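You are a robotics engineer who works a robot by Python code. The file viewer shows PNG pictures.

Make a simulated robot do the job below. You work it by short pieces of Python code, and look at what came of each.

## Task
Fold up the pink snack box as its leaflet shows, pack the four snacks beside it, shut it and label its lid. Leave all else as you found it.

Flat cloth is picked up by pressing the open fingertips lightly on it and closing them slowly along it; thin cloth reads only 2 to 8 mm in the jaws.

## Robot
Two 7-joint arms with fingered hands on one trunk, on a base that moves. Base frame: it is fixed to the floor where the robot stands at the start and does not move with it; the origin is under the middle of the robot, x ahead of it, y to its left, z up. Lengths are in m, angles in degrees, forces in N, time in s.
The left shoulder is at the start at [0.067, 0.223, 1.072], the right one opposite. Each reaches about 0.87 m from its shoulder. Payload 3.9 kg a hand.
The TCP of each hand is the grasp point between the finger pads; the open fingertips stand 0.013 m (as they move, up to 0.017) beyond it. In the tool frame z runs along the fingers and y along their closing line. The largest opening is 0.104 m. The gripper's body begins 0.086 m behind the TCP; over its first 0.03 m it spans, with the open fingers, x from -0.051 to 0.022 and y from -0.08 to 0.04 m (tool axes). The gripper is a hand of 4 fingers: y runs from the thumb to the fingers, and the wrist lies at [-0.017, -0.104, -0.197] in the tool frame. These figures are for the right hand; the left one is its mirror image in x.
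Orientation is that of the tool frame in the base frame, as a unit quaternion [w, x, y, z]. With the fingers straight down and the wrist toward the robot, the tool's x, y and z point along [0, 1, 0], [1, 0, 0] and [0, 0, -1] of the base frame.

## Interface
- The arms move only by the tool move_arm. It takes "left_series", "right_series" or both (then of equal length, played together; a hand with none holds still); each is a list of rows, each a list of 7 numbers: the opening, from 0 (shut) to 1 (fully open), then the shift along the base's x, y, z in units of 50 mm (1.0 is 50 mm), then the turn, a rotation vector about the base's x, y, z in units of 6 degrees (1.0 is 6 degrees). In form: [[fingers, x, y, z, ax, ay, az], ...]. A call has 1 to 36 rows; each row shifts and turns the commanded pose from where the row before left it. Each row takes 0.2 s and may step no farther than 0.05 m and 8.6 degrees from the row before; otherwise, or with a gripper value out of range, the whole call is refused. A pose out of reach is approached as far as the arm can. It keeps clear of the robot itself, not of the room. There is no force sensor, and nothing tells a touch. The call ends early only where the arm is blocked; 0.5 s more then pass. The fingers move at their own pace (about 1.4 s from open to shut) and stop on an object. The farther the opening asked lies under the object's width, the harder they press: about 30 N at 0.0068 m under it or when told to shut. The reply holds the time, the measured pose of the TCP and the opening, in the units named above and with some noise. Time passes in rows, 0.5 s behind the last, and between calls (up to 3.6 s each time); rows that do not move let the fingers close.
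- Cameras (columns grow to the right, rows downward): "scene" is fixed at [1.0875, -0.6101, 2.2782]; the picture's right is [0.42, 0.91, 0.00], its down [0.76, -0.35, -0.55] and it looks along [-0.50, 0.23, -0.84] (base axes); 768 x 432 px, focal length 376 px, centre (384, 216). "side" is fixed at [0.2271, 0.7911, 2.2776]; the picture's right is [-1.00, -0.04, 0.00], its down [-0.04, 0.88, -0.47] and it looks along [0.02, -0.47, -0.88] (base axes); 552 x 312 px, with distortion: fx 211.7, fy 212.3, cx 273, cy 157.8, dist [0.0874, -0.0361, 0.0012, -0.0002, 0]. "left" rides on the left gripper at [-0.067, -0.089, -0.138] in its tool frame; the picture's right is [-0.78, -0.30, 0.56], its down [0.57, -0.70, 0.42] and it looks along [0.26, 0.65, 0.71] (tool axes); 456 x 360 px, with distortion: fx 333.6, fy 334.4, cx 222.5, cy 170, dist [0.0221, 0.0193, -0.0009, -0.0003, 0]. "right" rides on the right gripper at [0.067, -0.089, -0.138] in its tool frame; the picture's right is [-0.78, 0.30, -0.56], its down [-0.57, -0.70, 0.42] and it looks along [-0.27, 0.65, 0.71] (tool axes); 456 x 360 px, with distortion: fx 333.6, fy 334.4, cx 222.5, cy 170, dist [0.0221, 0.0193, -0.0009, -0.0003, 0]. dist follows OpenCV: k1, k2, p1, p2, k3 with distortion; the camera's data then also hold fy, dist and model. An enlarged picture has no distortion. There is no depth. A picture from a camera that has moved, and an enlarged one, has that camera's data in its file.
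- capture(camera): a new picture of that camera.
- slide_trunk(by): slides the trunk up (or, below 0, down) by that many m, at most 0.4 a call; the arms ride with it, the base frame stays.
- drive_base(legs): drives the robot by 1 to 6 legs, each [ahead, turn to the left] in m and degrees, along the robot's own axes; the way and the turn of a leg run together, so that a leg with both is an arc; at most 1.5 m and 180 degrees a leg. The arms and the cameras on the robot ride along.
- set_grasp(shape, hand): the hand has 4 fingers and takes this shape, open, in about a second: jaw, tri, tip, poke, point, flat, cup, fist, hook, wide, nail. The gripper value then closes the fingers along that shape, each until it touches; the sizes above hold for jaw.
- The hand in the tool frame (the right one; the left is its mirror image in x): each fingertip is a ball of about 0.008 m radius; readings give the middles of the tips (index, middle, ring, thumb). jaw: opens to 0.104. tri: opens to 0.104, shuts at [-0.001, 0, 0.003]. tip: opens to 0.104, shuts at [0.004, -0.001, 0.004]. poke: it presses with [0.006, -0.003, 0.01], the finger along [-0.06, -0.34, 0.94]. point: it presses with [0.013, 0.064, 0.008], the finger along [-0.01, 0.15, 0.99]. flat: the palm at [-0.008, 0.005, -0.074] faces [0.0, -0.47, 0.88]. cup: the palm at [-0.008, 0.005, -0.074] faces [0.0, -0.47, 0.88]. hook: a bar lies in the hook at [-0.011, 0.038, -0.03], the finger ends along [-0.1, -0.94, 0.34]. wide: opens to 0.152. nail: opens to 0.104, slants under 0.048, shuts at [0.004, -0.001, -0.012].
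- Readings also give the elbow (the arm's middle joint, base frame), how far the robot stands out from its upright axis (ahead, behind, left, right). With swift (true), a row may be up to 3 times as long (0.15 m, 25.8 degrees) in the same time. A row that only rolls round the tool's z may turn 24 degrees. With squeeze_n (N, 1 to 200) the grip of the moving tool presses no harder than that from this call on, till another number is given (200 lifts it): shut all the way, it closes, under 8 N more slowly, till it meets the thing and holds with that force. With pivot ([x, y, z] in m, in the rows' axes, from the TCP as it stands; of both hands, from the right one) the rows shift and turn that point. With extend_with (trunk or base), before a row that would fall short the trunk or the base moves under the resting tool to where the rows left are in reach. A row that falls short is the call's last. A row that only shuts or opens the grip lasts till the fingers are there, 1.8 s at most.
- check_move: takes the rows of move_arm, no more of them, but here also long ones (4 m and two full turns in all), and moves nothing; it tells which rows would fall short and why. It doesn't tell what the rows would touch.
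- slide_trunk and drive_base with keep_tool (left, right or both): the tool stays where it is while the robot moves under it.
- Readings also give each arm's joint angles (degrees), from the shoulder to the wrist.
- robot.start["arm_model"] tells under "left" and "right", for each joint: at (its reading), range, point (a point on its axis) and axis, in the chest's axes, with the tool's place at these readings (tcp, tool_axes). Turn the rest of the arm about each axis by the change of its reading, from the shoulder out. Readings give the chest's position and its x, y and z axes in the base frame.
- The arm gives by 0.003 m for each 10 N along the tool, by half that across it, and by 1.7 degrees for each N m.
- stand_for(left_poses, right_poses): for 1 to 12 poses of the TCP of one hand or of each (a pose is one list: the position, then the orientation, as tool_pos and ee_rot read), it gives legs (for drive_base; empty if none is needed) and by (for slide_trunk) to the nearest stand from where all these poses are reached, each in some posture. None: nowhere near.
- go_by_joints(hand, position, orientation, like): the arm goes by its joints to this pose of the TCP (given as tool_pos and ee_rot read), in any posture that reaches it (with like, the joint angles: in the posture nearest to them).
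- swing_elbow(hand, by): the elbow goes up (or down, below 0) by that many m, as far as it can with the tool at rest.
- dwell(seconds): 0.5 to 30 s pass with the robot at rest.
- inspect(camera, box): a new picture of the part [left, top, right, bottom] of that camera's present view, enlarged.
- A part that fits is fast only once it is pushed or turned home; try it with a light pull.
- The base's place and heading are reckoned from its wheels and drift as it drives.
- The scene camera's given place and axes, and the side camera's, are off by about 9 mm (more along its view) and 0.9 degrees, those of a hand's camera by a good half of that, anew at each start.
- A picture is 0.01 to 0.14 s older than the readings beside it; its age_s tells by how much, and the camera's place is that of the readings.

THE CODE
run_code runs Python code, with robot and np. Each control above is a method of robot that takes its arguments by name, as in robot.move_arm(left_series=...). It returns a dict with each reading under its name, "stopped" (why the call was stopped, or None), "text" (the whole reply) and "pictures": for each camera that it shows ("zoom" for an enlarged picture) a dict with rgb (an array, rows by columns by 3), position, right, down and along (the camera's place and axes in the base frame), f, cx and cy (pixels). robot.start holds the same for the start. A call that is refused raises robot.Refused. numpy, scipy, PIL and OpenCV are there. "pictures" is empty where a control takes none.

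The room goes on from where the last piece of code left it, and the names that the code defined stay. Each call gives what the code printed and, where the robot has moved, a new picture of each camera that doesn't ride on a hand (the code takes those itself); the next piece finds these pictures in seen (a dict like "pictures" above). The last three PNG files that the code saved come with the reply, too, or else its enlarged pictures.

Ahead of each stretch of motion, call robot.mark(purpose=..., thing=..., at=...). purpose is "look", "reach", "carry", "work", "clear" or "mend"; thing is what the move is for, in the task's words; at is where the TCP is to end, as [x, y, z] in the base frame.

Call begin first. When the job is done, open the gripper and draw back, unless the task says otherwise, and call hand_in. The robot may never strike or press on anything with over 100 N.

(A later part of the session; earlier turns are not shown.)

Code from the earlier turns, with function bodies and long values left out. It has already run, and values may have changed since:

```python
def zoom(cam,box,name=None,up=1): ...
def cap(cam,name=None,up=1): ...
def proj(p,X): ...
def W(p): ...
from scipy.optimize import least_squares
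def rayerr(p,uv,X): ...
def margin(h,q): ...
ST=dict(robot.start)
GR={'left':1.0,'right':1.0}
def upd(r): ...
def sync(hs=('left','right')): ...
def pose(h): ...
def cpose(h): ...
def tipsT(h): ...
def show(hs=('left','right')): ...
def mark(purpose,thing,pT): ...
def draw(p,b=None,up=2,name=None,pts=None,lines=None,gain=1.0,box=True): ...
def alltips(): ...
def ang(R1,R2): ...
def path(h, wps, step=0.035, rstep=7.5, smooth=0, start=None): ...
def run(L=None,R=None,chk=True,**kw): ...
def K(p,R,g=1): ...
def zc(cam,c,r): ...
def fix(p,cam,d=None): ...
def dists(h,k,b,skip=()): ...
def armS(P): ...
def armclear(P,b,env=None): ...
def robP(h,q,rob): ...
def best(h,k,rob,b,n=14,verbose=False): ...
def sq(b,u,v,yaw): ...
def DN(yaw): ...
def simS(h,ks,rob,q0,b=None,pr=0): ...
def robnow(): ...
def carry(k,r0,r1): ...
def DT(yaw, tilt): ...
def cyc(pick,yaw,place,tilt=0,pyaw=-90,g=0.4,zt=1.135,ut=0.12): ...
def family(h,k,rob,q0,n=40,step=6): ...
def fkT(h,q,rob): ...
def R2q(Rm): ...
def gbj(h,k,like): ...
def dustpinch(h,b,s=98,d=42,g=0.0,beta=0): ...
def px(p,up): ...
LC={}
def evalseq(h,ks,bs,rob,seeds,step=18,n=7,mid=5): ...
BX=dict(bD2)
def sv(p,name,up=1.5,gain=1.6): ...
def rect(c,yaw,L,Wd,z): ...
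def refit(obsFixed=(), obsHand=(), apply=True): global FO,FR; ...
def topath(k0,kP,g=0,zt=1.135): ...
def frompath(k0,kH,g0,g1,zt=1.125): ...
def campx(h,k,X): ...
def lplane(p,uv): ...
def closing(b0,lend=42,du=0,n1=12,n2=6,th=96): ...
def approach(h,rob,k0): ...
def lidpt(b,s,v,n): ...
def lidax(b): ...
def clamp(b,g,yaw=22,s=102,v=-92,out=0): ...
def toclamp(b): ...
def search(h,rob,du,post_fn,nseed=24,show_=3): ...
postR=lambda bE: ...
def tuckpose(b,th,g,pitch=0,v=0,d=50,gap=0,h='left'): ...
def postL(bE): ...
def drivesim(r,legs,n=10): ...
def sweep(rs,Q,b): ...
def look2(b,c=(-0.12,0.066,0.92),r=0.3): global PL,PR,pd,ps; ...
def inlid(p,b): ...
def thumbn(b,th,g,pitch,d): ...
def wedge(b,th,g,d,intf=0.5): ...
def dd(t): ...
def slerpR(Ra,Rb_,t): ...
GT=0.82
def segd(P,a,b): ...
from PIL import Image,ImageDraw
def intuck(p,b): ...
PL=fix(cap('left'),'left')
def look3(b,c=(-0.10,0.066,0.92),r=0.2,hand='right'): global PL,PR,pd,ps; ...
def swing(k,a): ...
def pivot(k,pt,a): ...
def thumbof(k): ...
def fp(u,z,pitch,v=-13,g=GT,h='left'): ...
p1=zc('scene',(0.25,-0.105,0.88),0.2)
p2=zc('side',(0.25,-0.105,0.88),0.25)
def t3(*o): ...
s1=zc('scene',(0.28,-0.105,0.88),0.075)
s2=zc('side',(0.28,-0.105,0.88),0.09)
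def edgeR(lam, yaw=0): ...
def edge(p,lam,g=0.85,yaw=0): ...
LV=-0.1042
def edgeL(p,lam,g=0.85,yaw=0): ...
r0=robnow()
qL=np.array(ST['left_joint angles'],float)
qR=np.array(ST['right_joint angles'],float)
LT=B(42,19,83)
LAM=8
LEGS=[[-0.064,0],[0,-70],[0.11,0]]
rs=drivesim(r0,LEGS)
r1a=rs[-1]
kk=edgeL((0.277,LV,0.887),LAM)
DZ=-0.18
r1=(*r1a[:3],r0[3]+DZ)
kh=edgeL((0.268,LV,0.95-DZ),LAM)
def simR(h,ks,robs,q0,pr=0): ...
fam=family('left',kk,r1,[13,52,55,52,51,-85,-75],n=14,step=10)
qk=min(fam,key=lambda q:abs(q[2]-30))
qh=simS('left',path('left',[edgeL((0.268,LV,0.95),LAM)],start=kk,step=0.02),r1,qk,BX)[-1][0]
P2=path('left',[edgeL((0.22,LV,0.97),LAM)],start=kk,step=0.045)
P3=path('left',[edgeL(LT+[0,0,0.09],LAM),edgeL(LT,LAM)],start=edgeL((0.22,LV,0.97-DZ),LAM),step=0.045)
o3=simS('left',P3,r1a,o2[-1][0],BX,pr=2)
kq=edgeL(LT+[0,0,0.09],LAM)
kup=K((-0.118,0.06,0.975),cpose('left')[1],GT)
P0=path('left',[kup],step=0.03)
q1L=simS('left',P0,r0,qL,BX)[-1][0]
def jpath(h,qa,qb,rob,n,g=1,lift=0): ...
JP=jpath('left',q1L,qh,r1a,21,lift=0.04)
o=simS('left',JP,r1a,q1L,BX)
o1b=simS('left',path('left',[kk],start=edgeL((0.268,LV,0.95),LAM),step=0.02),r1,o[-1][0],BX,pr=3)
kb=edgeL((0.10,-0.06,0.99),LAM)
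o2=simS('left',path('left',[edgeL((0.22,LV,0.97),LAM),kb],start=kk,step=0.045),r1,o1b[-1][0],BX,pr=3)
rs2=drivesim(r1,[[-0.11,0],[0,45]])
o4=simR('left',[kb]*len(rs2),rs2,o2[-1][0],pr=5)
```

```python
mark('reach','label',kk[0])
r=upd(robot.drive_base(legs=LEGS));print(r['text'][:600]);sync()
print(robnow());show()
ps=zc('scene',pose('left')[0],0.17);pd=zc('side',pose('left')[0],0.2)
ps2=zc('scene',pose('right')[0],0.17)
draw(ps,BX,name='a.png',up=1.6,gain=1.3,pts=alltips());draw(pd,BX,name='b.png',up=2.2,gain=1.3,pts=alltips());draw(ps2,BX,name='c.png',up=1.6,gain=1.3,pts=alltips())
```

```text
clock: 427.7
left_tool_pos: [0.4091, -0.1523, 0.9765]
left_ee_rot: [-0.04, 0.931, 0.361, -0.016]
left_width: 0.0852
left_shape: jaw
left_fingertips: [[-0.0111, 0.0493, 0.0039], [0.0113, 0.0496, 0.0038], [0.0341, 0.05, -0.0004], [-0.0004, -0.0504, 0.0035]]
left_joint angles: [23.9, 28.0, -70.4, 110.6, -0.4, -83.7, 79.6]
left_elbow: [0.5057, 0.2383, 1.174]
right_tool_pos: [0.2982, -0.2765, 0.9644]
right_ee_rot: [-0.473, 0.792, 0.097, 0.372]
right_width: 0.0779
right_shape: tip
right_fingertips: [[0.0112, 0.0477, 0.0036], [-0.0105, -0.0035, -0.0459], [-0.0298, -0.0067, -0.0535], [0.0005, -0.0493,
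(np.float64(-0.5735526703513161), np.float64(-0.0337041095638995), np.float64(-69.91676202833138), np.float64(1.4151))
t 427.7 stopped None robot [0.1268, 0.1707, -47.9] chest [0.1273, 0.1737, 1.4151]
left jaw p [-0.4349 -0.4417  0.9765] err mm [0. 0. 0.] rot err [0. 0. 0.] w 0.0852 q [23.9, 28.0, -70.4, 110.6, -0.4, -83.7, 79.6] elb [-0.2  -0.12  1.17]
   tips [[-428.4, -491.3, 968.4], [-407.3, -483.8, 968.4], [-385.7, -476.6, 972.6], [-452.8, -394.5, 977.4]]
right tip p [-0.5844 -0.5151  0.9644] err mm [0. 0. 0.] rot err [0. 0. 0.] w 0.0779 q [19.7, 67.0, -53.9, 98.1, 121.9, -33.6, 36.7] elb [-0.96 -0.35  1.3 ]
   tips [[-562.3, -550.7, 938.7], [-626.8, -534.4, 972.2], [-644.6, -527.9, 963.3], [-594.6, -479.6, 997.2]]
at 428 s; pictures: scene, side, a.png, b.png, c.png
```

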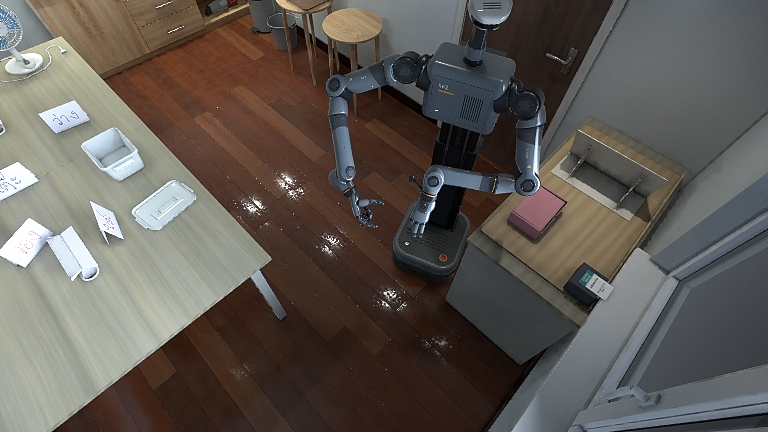

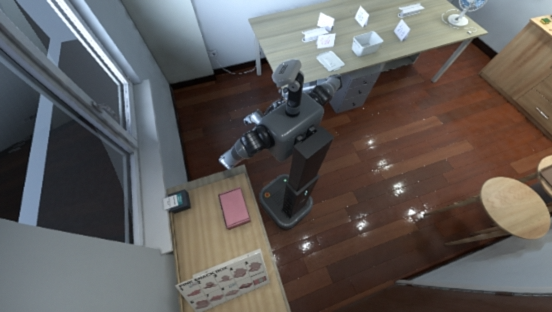

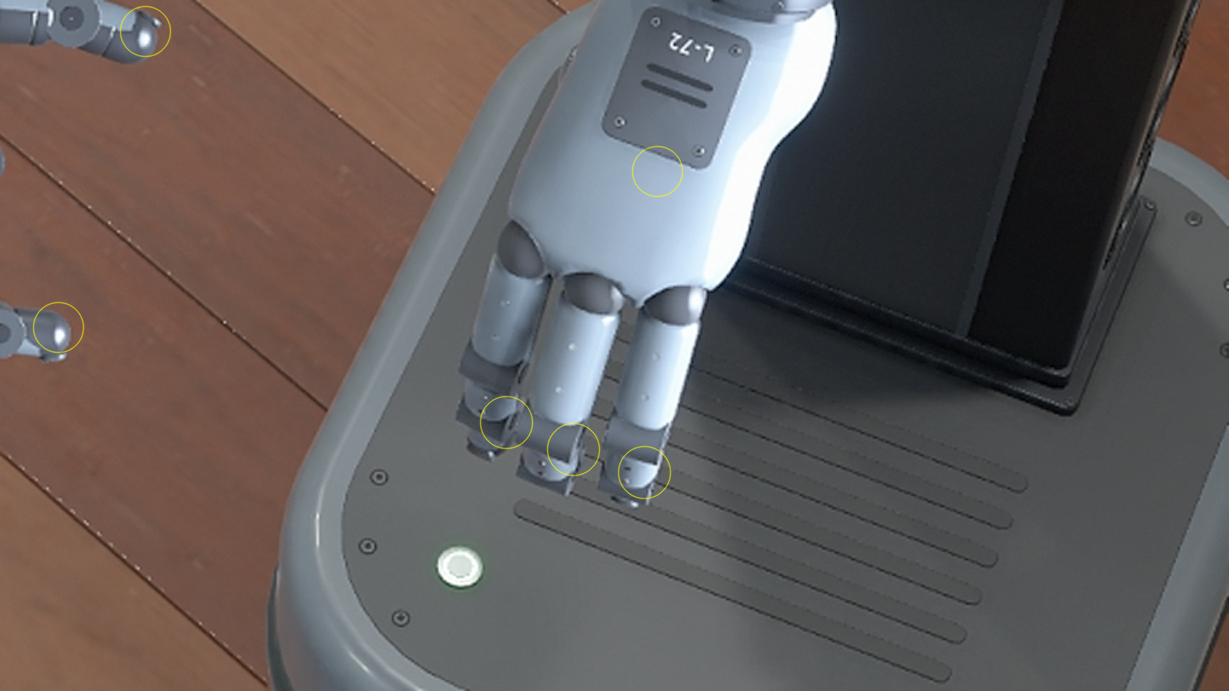

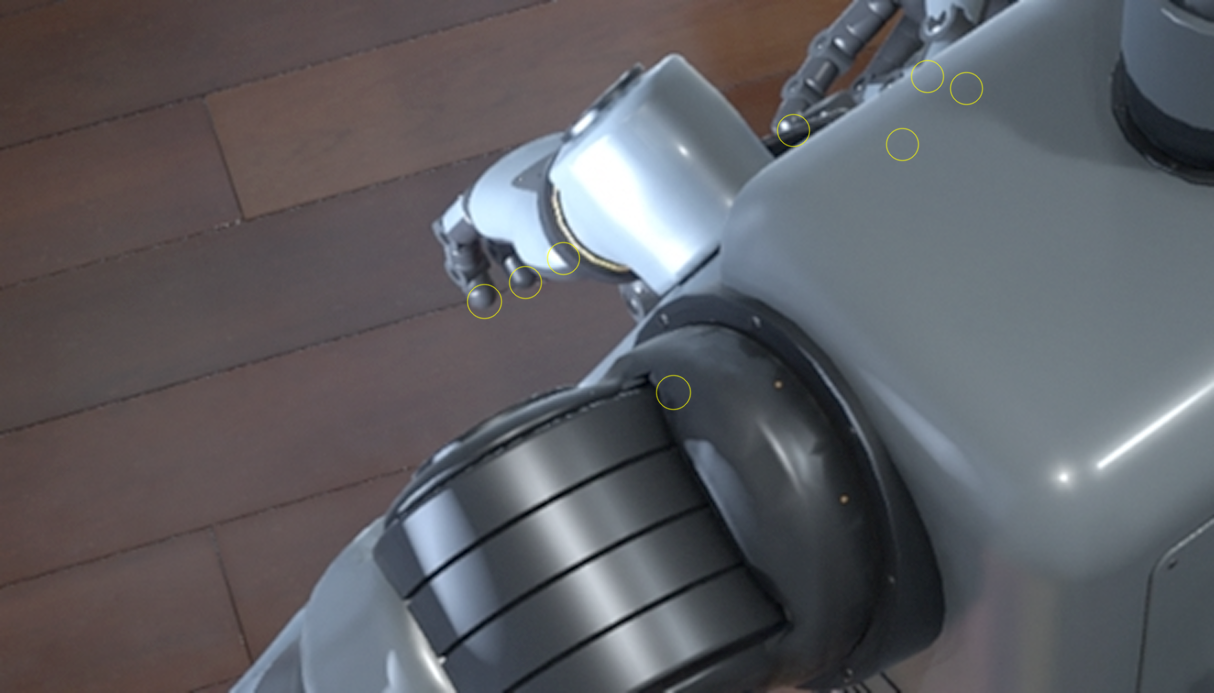

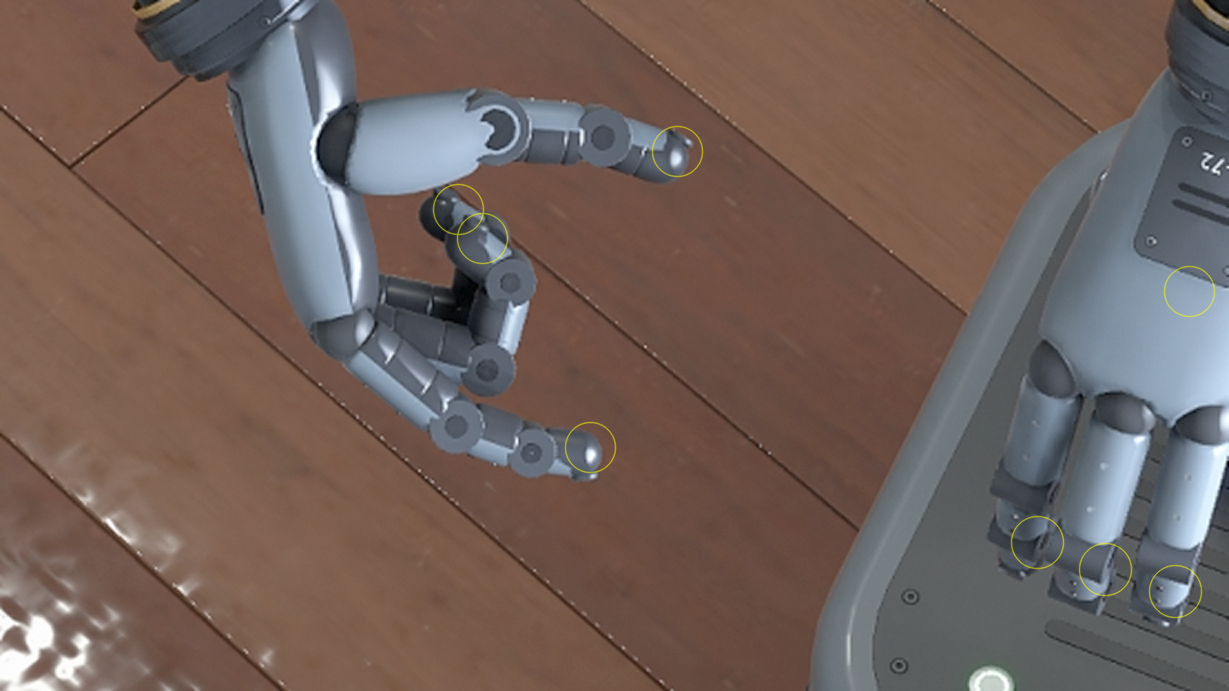

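```python
r1a=robnow();DZ=1.232-r1a[3];r1=(*r1a[:3],1.232);print(DZ)
fam=family('left',kk,r1,[13,52,55,52,51,-85,-75],n=14,step=5)
qk=min(fam,key=lambda q:abs(q[2]-52));print(np.round(qk))
kpre=edgeL((0.272,LV,0.935),LAM)
qh=simS('left',path('left',[kpre],start=kk,step=0.02),r1,qk,BX,pr=3)[-1][0]
kh=edgeL((0.272,LV,0.935-DZ),LAM)
qL=np.array(ST['left_joint angles'],float)
for t in np.linspace(0,1,9):
    q=qL+(qh-qL)*t;k=fkT('left',q,r1a);D,N=dists('left',k if len(k)>2 else (*k,1),BX);n_=min(D,key=lambda x:D[x].min())
    print(round(t,2),np.round(k[0],2),round(segd(k[0][None],cpose('left')[0],kh[0])[0],3),n_,int(D[n_].min()),armclear(robP('left',q,r1a),BX))
mark('reach','label',kh[0])
upd(robot.set_grasp(shape='tip',hand='left'));GR['left']=1
try:
    r=gbj('left',kh,qh);print(r['stopped'])
except robot.Refused as e: print('refused',e)
show()
```

```text
-0.18310000000000004
[ 10.  53.  53.  51.  54. -83. -75.]
0 [ 0.28 -0.1   0.91] [ 10  52  53  54  54 -85 -73] e0.000 m30 94 frame/fore [-0.09  0.    1.08]
2 [ 0.28 -0.1   0.94] [  9  53  55  59  54 -89 -69] e0.000 m26 98 frame/fore [-0.09  0.01  1.08]
0.0 [-0.43 -0.44  0.98] 0.003 CAB 276 (np.float64(0.24273900598957127), 'lid/elbow')
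0.12 [-0.3  -0.47  0.98] 0.087 CAB 245 (np.float64(0.2470676244900119), 'lid/elbow')
0.25 [-0.17 -0.47  0.99] 0.141 CAB 251 (np.float64(0.2529231209847385), 'lid/elbow')
0.38 [-0.05 -0.43  1.  ] 0.163 CAB 248 (np.float64(0.2604845945916801), 'lid/elbow')
0.5 [ 0.05 -0.38  1.03] 0.157 SILL 208 (np.float64(0.2699071038640929), 'lid/elbow')
0.62 [ 0.14 -0.31  1.05] 0.129 SILL 169 (np.float64(0.2389227702477979), 'frame/fore')
0.75 [ 0.2  -0.24  1.07] 0.089 FRAME 139 (np.float64(0.16516191683896536), 'frame/fore')
0.88 [ 0.24 -0.17  1.1 ] 0.044 FRAME 98 (np.float64(0.11889168630106266), 'frame/fore')
1.0 [ 0.28 -0.1   1.12] 0.0 FRAME 72 (np.float64(0.0980530105786807), 'frame/fore')
None
t 432.8 stopped None robot [0.1266, 0.1708, -47.9] chest [0.1275, 0.1739, 1.4156]
left tip p [ 0.2782 -0.1036  1.1221] err mm [ 0.9  0.7 -0.3] rot err [-0.  -0.1  0. ] w 0.0946 q [8.6, 52.9, 54.3, 60.0, 54.9, -88.7, -69.0] elb [-0.09  0.01  1.27]
   tips [[273.6, -160.8, 1117.2], [281.8, -98.3, 1169.3], [300.0, -92.9, 1178.9], [271.5, -43.8, 1120.1]]
right tip p [-0.5842 -0.515   0.9646] err mm [0.2 0.1 0.2] rot err [ 0.   0.  -0.2] w 0.0779 q [19.7, 67.0, -53.9, 98.1, 121.9, -33.6, 36.7] elb [-0.96 -0.35  1.3 ]
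   tips [[-562.2, -550.6, 938.9], [-626.6, -534.1, 972.4], [-644.5, -527.6, 963.5], [-594.4, -479.4, 997.4]]
at 433 s; pictures: scene, side
```

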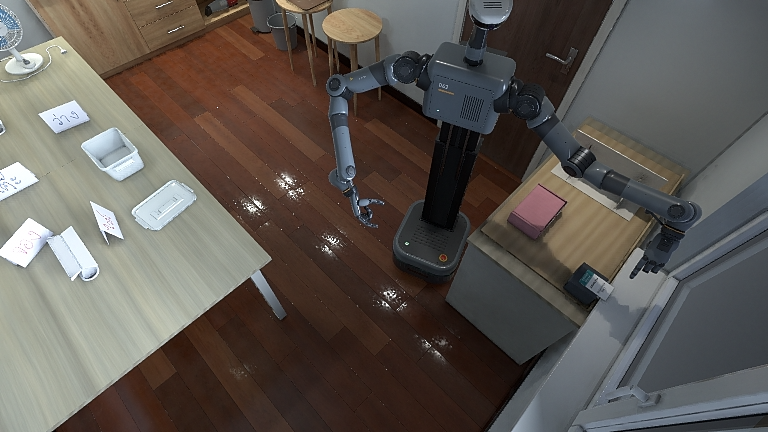

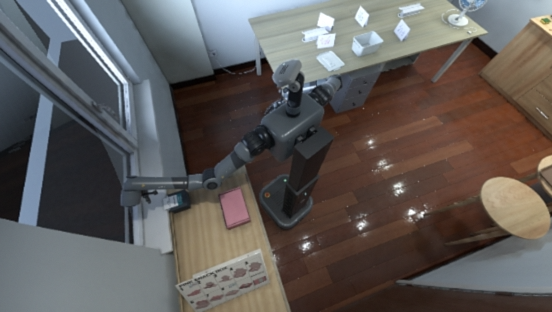

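```python
mark('reach','label',kpre[0])
r=upd(robot.slide_trunk(by=float(DZ)));sync();print(r['stopped'],robnow());show()
LPTS=np.array([LC[k] for k in('freeL','freeR','topR','topL')])
def lookL(c=None,r=0.11,pts=None):
    global ps,pd,PL
    c=(0.255,LV,0.905) if c is None else c
    ps=zc('scene',c,r);pd=zc('side',c,r*1.1);PL=fix(cap('left'),'left')
    for p,name,up in((ps,'a.png',1.6),(pd,'b.png',2.2),(PL,'c.png',2.5)):
        im=Image.fromarray(np.clip(p['rgb']*1.2,0,255).astype(np.uint8)).resize((int(p['rgb'].shape[1]*up),int(p['rgb'].shape[0]*up)),Image.BICUBIC);dr=ImageDraw.Draw(im)
        X=(proj(p,W(LPTS if pts is None else pts))+0.5)*up-0.5
        for x in X: dr.line([x[0]-6,x[1],x[0]+6,x[1]],fill=(255,0,0));dr.line([x[0],x[1]-6,x[0],x[1]+6],fill=(255,0,0))
        for t in np.array(tipsT('left'))[[0,3]]:
            x=(proj(p,W(t[None]))[0]+0.5)*up-0.5;R_=0.008/((W(t)-p['position'])@p['along'])*p['f']*up;dr.ellipse([x[0]-R_,x[1]-R_,x[0]+R_,x[1]+R_],outline=(255,255,0))
        im.save(name)
lookL()
```

```text
None (np.float64(-0.5732571607756352), np.float64(-0.034039779179267), np.float64(-69.91676202833138), np.float64(1.2314))
t 435.6 stopped None robot [0.1266, 0.1708, -47.9] chest [0.1277, 0.1735, 1.2314]
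left tip p [ 0.2771 -0.104   0.9403] err mm [0. 0. 0.] rot err [0. 0. 0.] w 0.0946 q [8.5, 53.0, 54.0, 59.6, 55.1, -88.4, -69.1] elb [-0.09  0.01  1.08]
   tips [[272.5, -161.2, 935.3], [280.7, -98.8, 987.5], [298.8, -93.4, 997.1], [270.3, -44.2, 938.4]]
right tip p [-0.5854 -0.5161  0.7827] err mm [0. 0. 0.] rot err [0. 0. 0.] w 0.0779 q [19.7, 66.9, -53.9, 97.8, 122.0, -33.7, 36.4] elb [-0.96 -0.35  1.11]
   tips [[-563.5, -551.8, 757.0], [-627.9, -535.3, 790.5], [-645.7, -528.7, 781.6], [-595.6, -480.6, 815.5]]
at 436 s; pictures: scene, side, a.png, b.png, c.png
```

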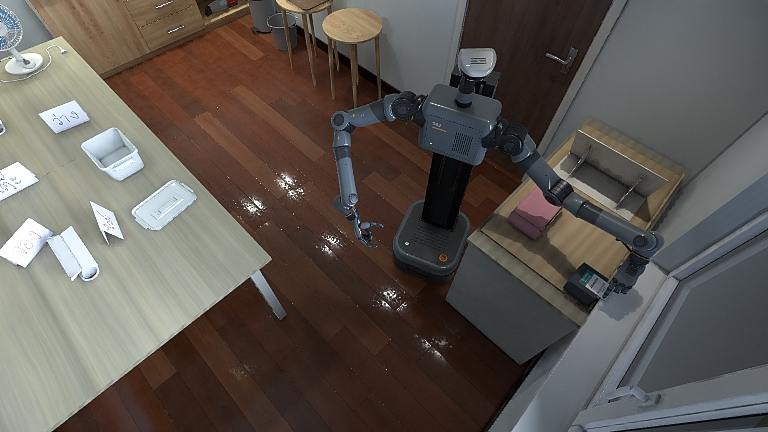

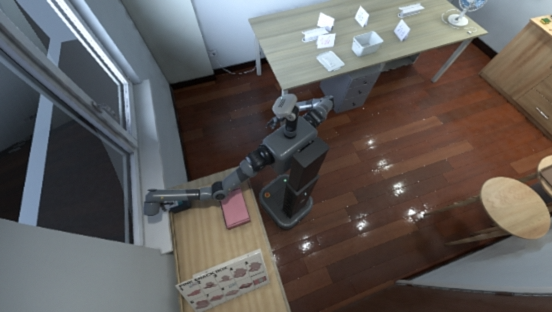

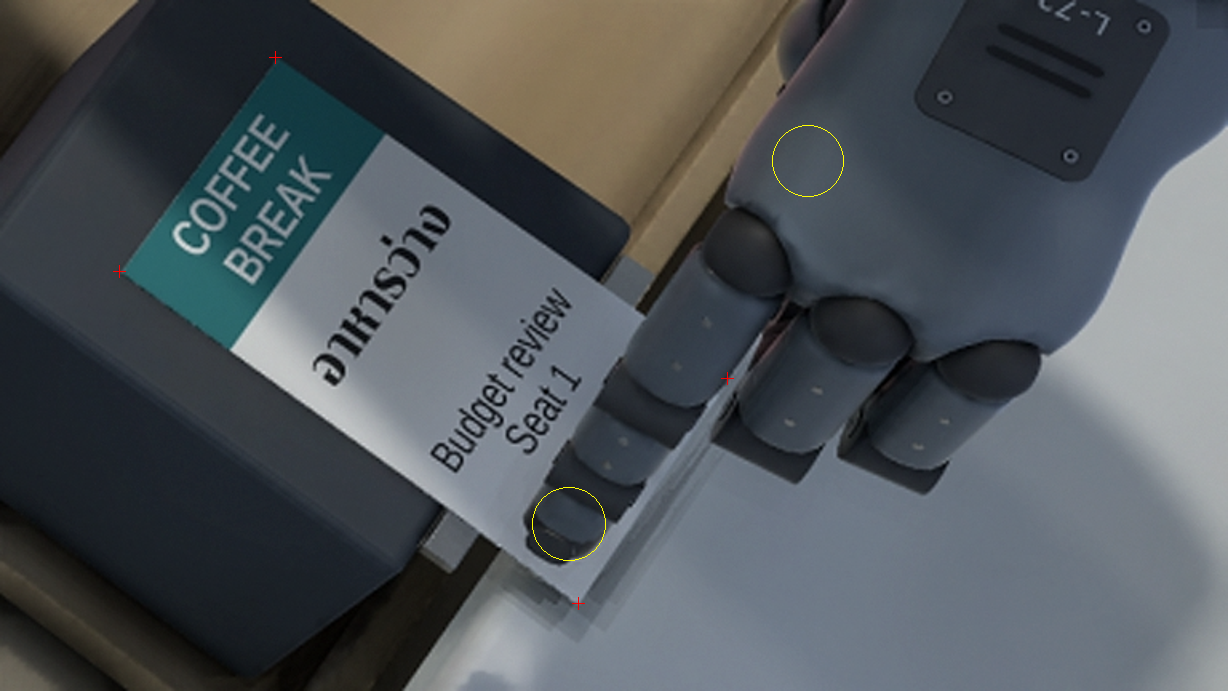

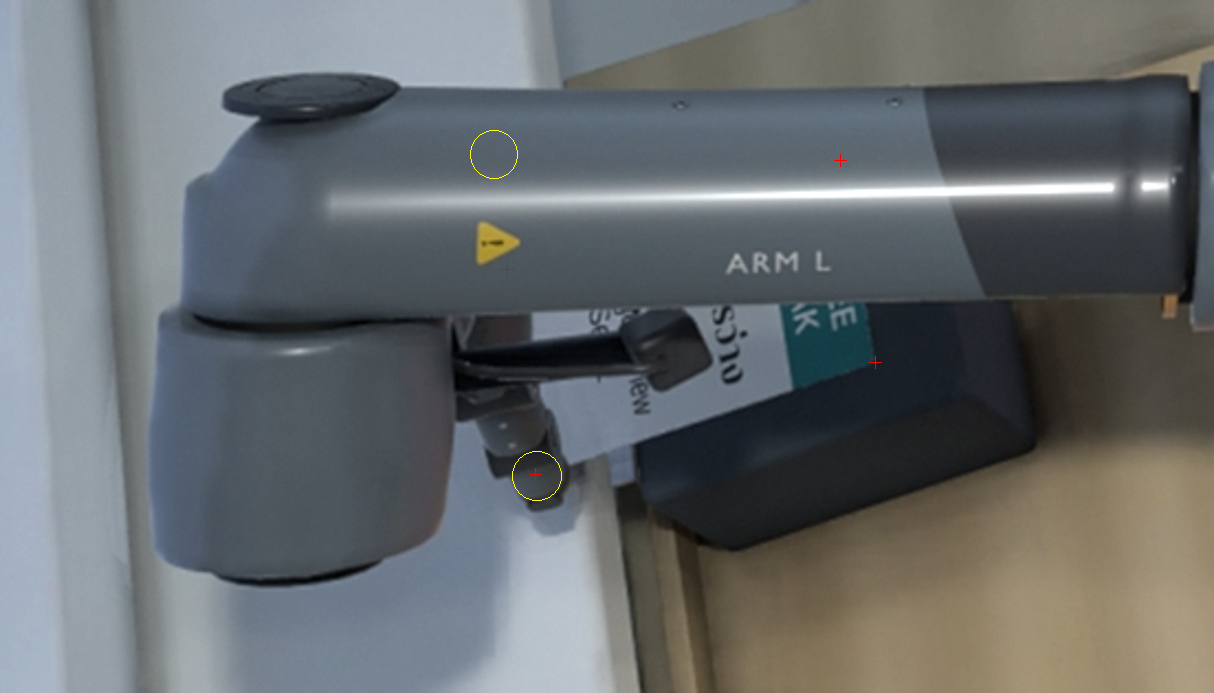

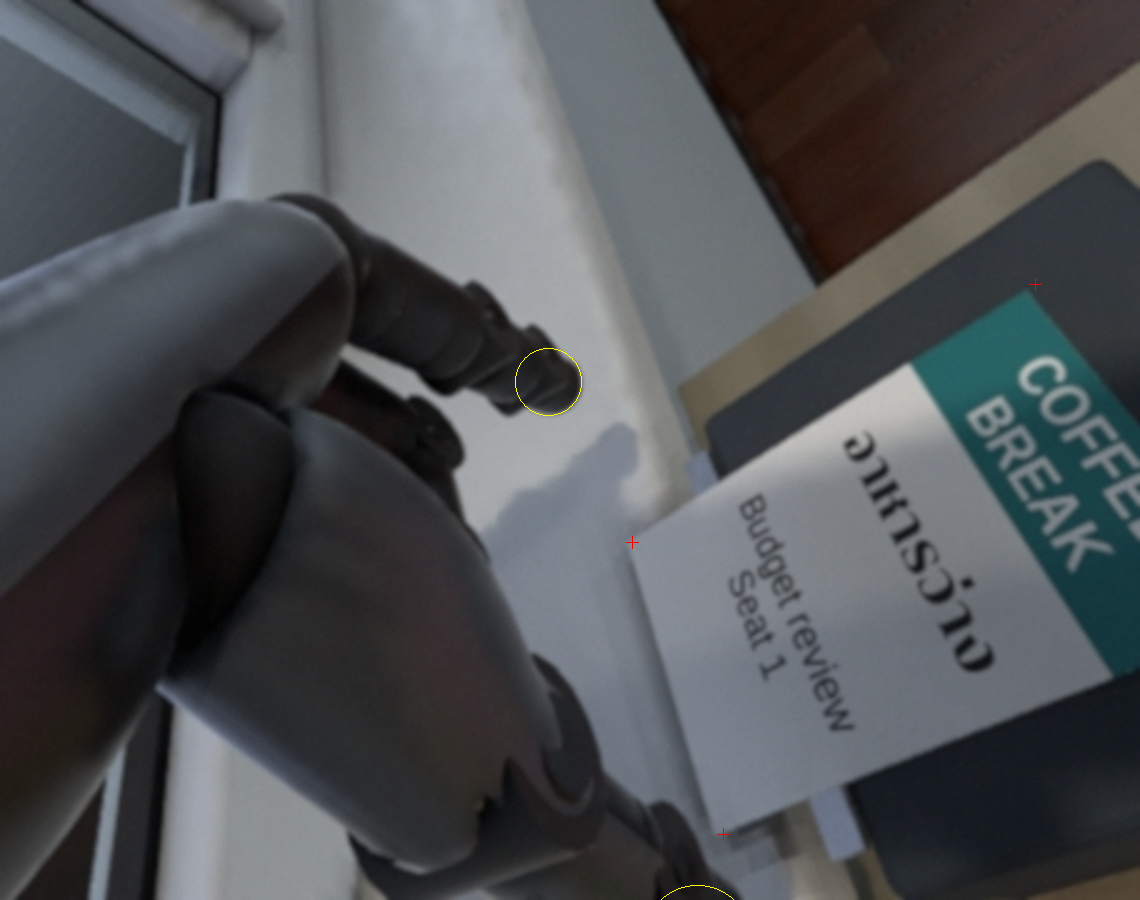

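```python
k=edgeL((0.277,LV,0.901),LAM,g=0.9)
mark('reach','label',kk[0])
run(path('left',[k],step=0.018),None)
show();lookL()
zL=fix(zoom('left',[190,120,380,360]),'left');sv(zL,'b.png',2.5,1.5);print(zL['rgb'].shape)
```

```text
t 436.8 stopped None robot [0.1266, 0.1708, -47.9] chest [0.1279, 0.1734, 1.2313]
left tip p [ 0.2832 -0.1049  0.9036] err mm [ 0.8 -0.6 -1.7] rot err [0. 0. 0.] w 0.0955 q [9.8, 53.2, 52.2, 52.7, 55.4, -83.8, -73.3] elb [-0.09  0.    1.08]
   tips [[277.8, -159.1, 897.8], [286.9, -99.7, 950.8], [305.0, -94.3, 960.4], [276.8, -50.3, 899.6]]
right tip p [-0.5852 -0.5161  0.7822] err mm [ 0.2  0.  -0.5] rot err [0.1 0.1 0.3] w 0.0779 q [19.7, 66.8, -53.9, 97.8, 122.0, -33.7, 36.4] elb [-0.96 -0.35  1.11]
   tips [[-563.1, -551.6, 756.4], [-627.5, -535.5, 790.0], [-645.4, -529.0, 781.2], [-595.5, -480.6, 815.1]]
(360, 456, 3)
at 437 s; pictures: scene, side, a.png, c.png, b.png
```

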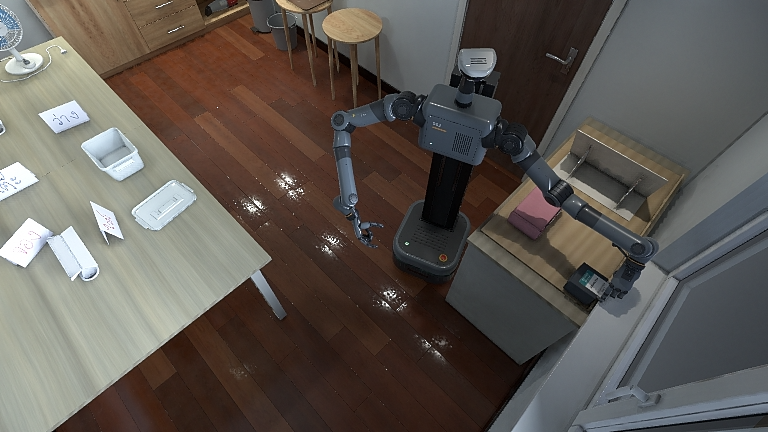

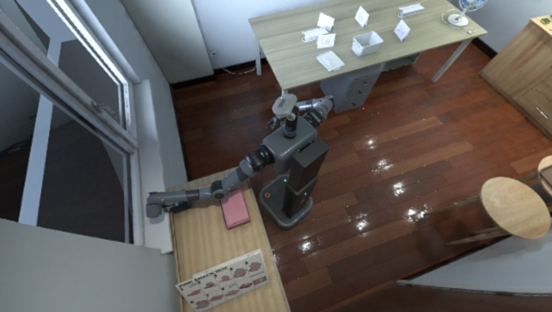

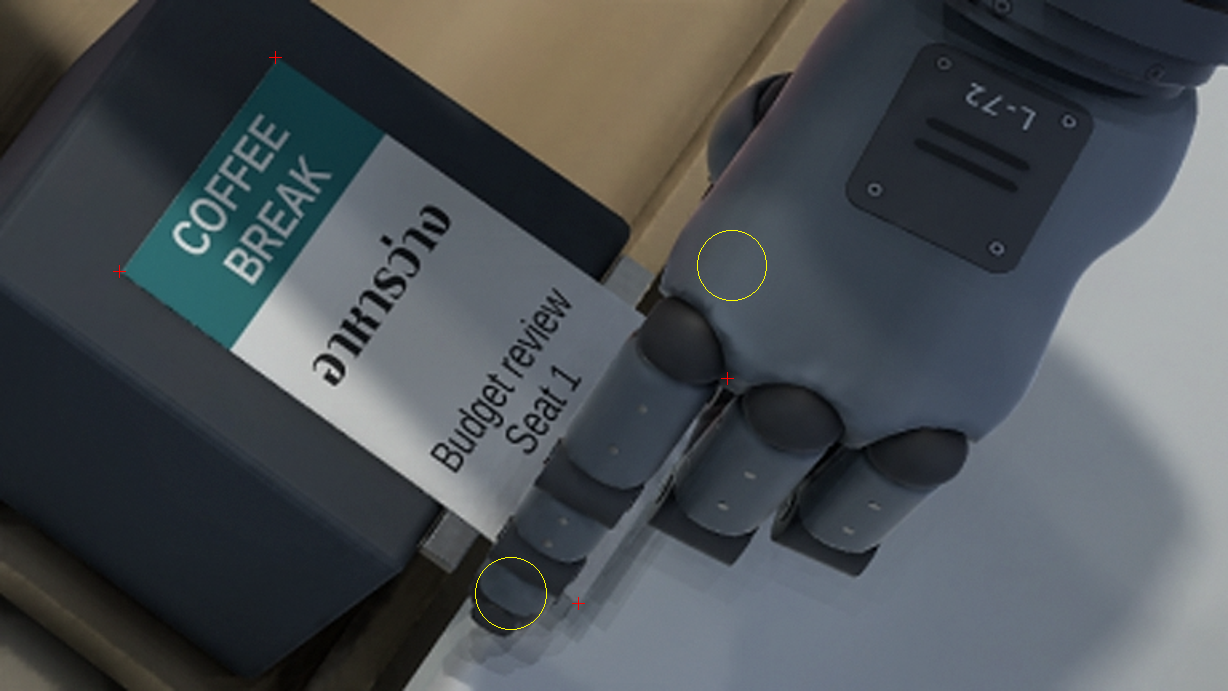

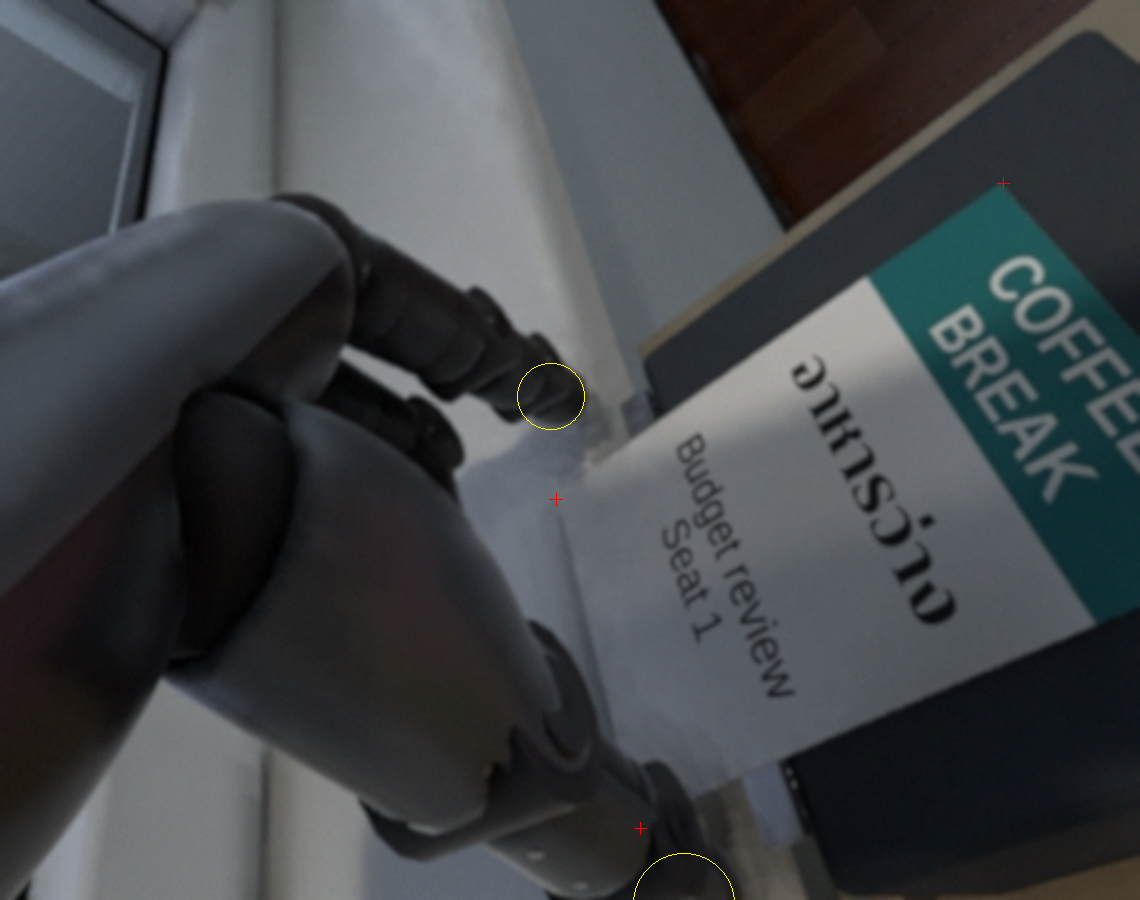

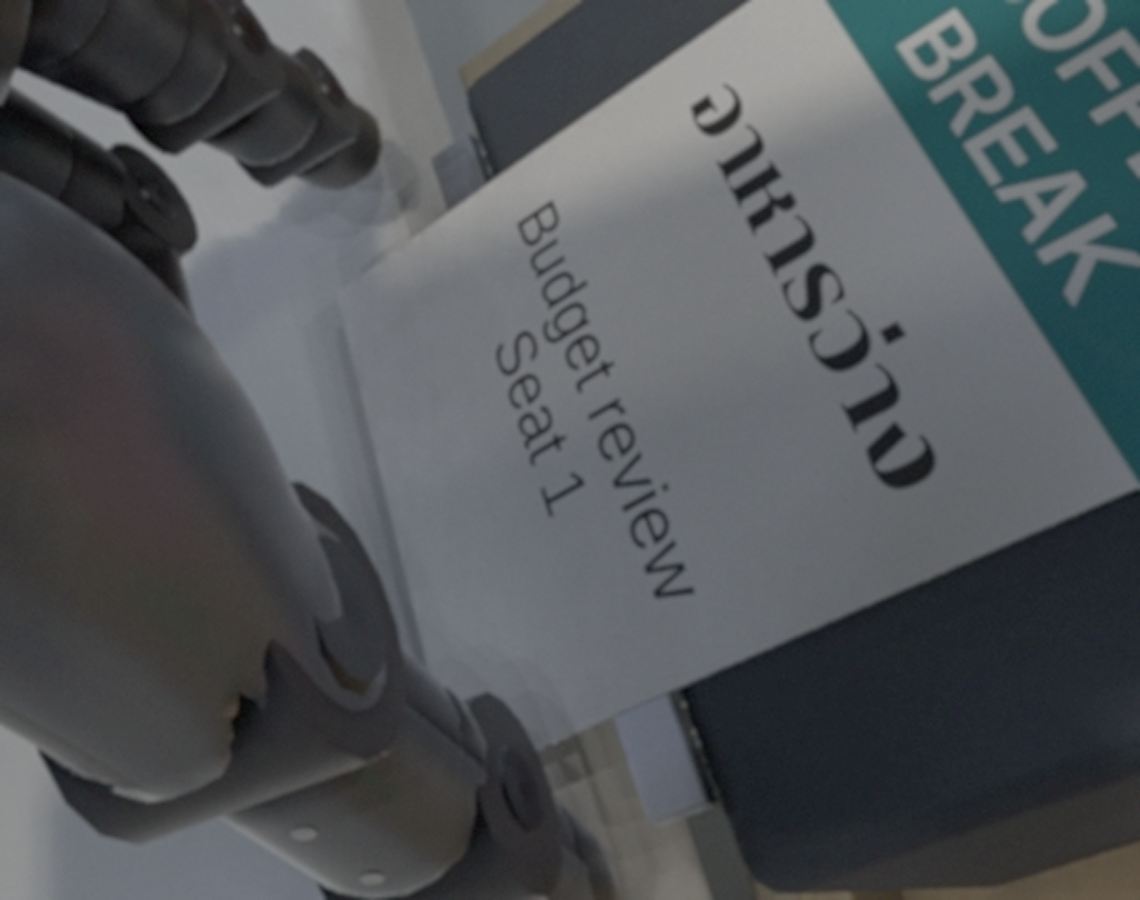

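```python
tealL=t3((p1,(512,196),1.6),(p2,(679,344),2.2));tealR=t3((p1,(425,318),1.6),(p2,(664,243),2.2));print(tealL,tealR)
bL=t3((s1,(612,77),1.6),(s2,(666,493),2.2));bR=t3((s1,(308,513),1.6),(s2,(615,133),2.2));print(bL,bR)
cL=t3((s1,(585,123),1.6),(s2,(657,448),2.2));cR=t3((s1,(348,459),1.6),(s2,(620,175),2.2));print(cL,cR)
fL=t3((s1,(722,229),1.6),(s2,(561,483),2.2));fR=t3((s1,(497,563),1.6),(s2,(526,208),2.2));print(fL,fR)
ob=[(PL,np.array([0.1779,-0.1418,0.8861]),px((1001,186),2.5)),(PL,tealR[0],px((867,276),2.5)),(PL,tealL[0],px((1096,623),2.5)),(zL,bR[0],px((432,157),2.5)),(zL,bL[0],px((657,825),2.5)),(zL,cR[0],px((446,212),2.5)),(zL,cL[0],px((615,715),2.5)),(zL,fR[0],px((338,293),2.5))]
def res(x): return np.concatenate([rayerr(p,uv,W(X-x[:3]/1000))*1000 for p,X,uv in ob])
s=least_squares(res,np.zeros(3));print('hand true - reckoned',np.round(s.x,2),np.round(np.linalg.norm(s.fun.reshape(-1,3),axis=1),2))
# the finger tip as the hand camera sees it
ti=np.array(tipsT('left'));print('tip px',(proj(zL,W(ti[[0,3]]))+0.5)*2.5-0.5,0.008/((W(ti[0])-zL['position'])@zL['along'])*zL['f']*2.5)
zs=zc('scene',ti[0]+[0,0.01,-0.005],0.04);sv(zs,'a.png',1.6,1.8);print((proj(zs,W(ti[[0]]))+0.5)*1.6-0.5,0.008/((W(ti[0])-zs['position'])@zs['along'])*zs['f']*1.6)
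zd=zc('side',ti[3],0.05);sv(zd,'b.png',2.2,1.8);print((proj(zd,W(ti[[3]]))+0.5)*2.2-0.5,0.008/((W(ti[3])-zd['position'])@zd['along'])*zd['f']*2.2)
```

```text
(array([ 0.2057, -0.0667,  0.886 ]), [0.0005, 0.0005]) (array([ 0.2054, -0.1425,  0.8874]), [0.0, 0.0])
(array([ 0.2676, -0.0542,  0.8848]), [0.0005, 0.0005]) (array([ 0.2678, -0.1546,  0.8848]), [0.0, 0.0])
(array([ 0.2677, -0.0659,  0.8866]), [0.0006, 0.0006]) (array([ 0.268 , -0.1425,  0.8852]), [0.0001, 0.0001])
(array([ 0.2921, -0.0657,  0.8846]), [0.0001, 0.0001]) (array([ 0.2922, -0.1418,  0.885 ]), [0.0002, 0.0002])
hand true - reckoned [0.12 1.51 0.95] [0.33 0.9  0.34 0.22 0.15 0.74 0.42 0.64]
tip px [[326.6081 145.1508]
 [526.0676 904.2892]] 50.31354268470465
[[512.4504 392.8726]] 52.83255447782168
[[600.1582 339.8371]] 43.08311074535023
at 437 s; pictures: a.png, b.png
```

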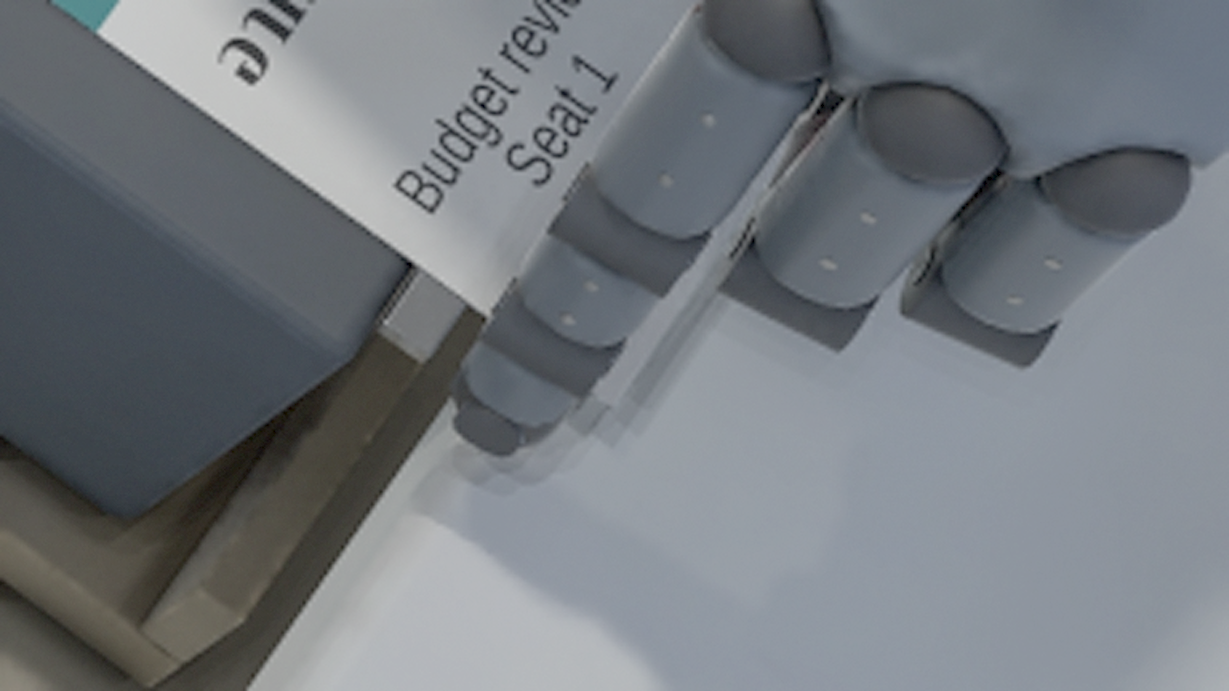

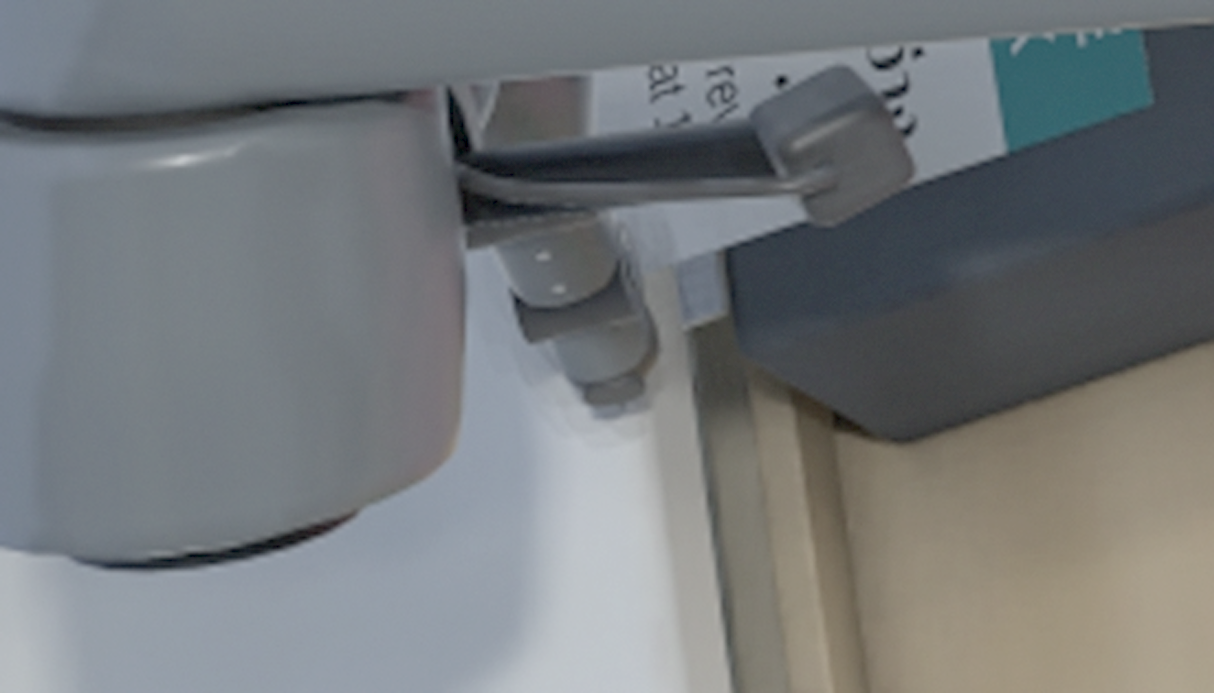

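```python
kk=edgeL((0.2765,LV-0.0003,0.8875),LAM,g=0.84)
mark('reach','label',kk[0])
run(path('left',[kk],step=0.007),None)
show()
def lookZ():
    global zL
    lookL();zL=fix(zoom('left',[190,120,380,360]),'left');sv(zL,'b.png',2.5,1.6)
lookZ()
```

```text
t 437.7 stopped None robot [0.1266, 0.1708, -47.9] chest [0.1274, 0.1733, 1.2313]
left tip p [ 0.2821 -0.1042  0.8921] err mm [0.2 0.3 0.3] rot err [-0.1 -0.1  0. ] w 0.088 q [9.8, 52.6, 51.9, 51.6, 55.4, -82.6, -74.4] elb [-0.09  0.    1.08]
   tips [[277.2, -154.6, 886.2], [285.7, -98.9, 939.3], [303.8, -93.5, 948.9], [277.1, -55.6, 888.6]]
right tip p [-0.5845 -0.5156  0.7826] err mm [ 0.9  0.5 -0.1] rot err [0.1 0.1 0.3] w 0.0779 q [19.7, 66.8, -53.9, 97.7, 122.0, -33.7, 36.4] elb [-0.96 -0.35  1.11]
   tips [[-562.4, -551.1, 756.8], [-626.8, -535.0, 790.4], [-644.7, -528.5, 781.6], [-594.8, -480.2, 815.5]]
at 438 s; pictures: scene, side, a.png, c.png, b.png
```

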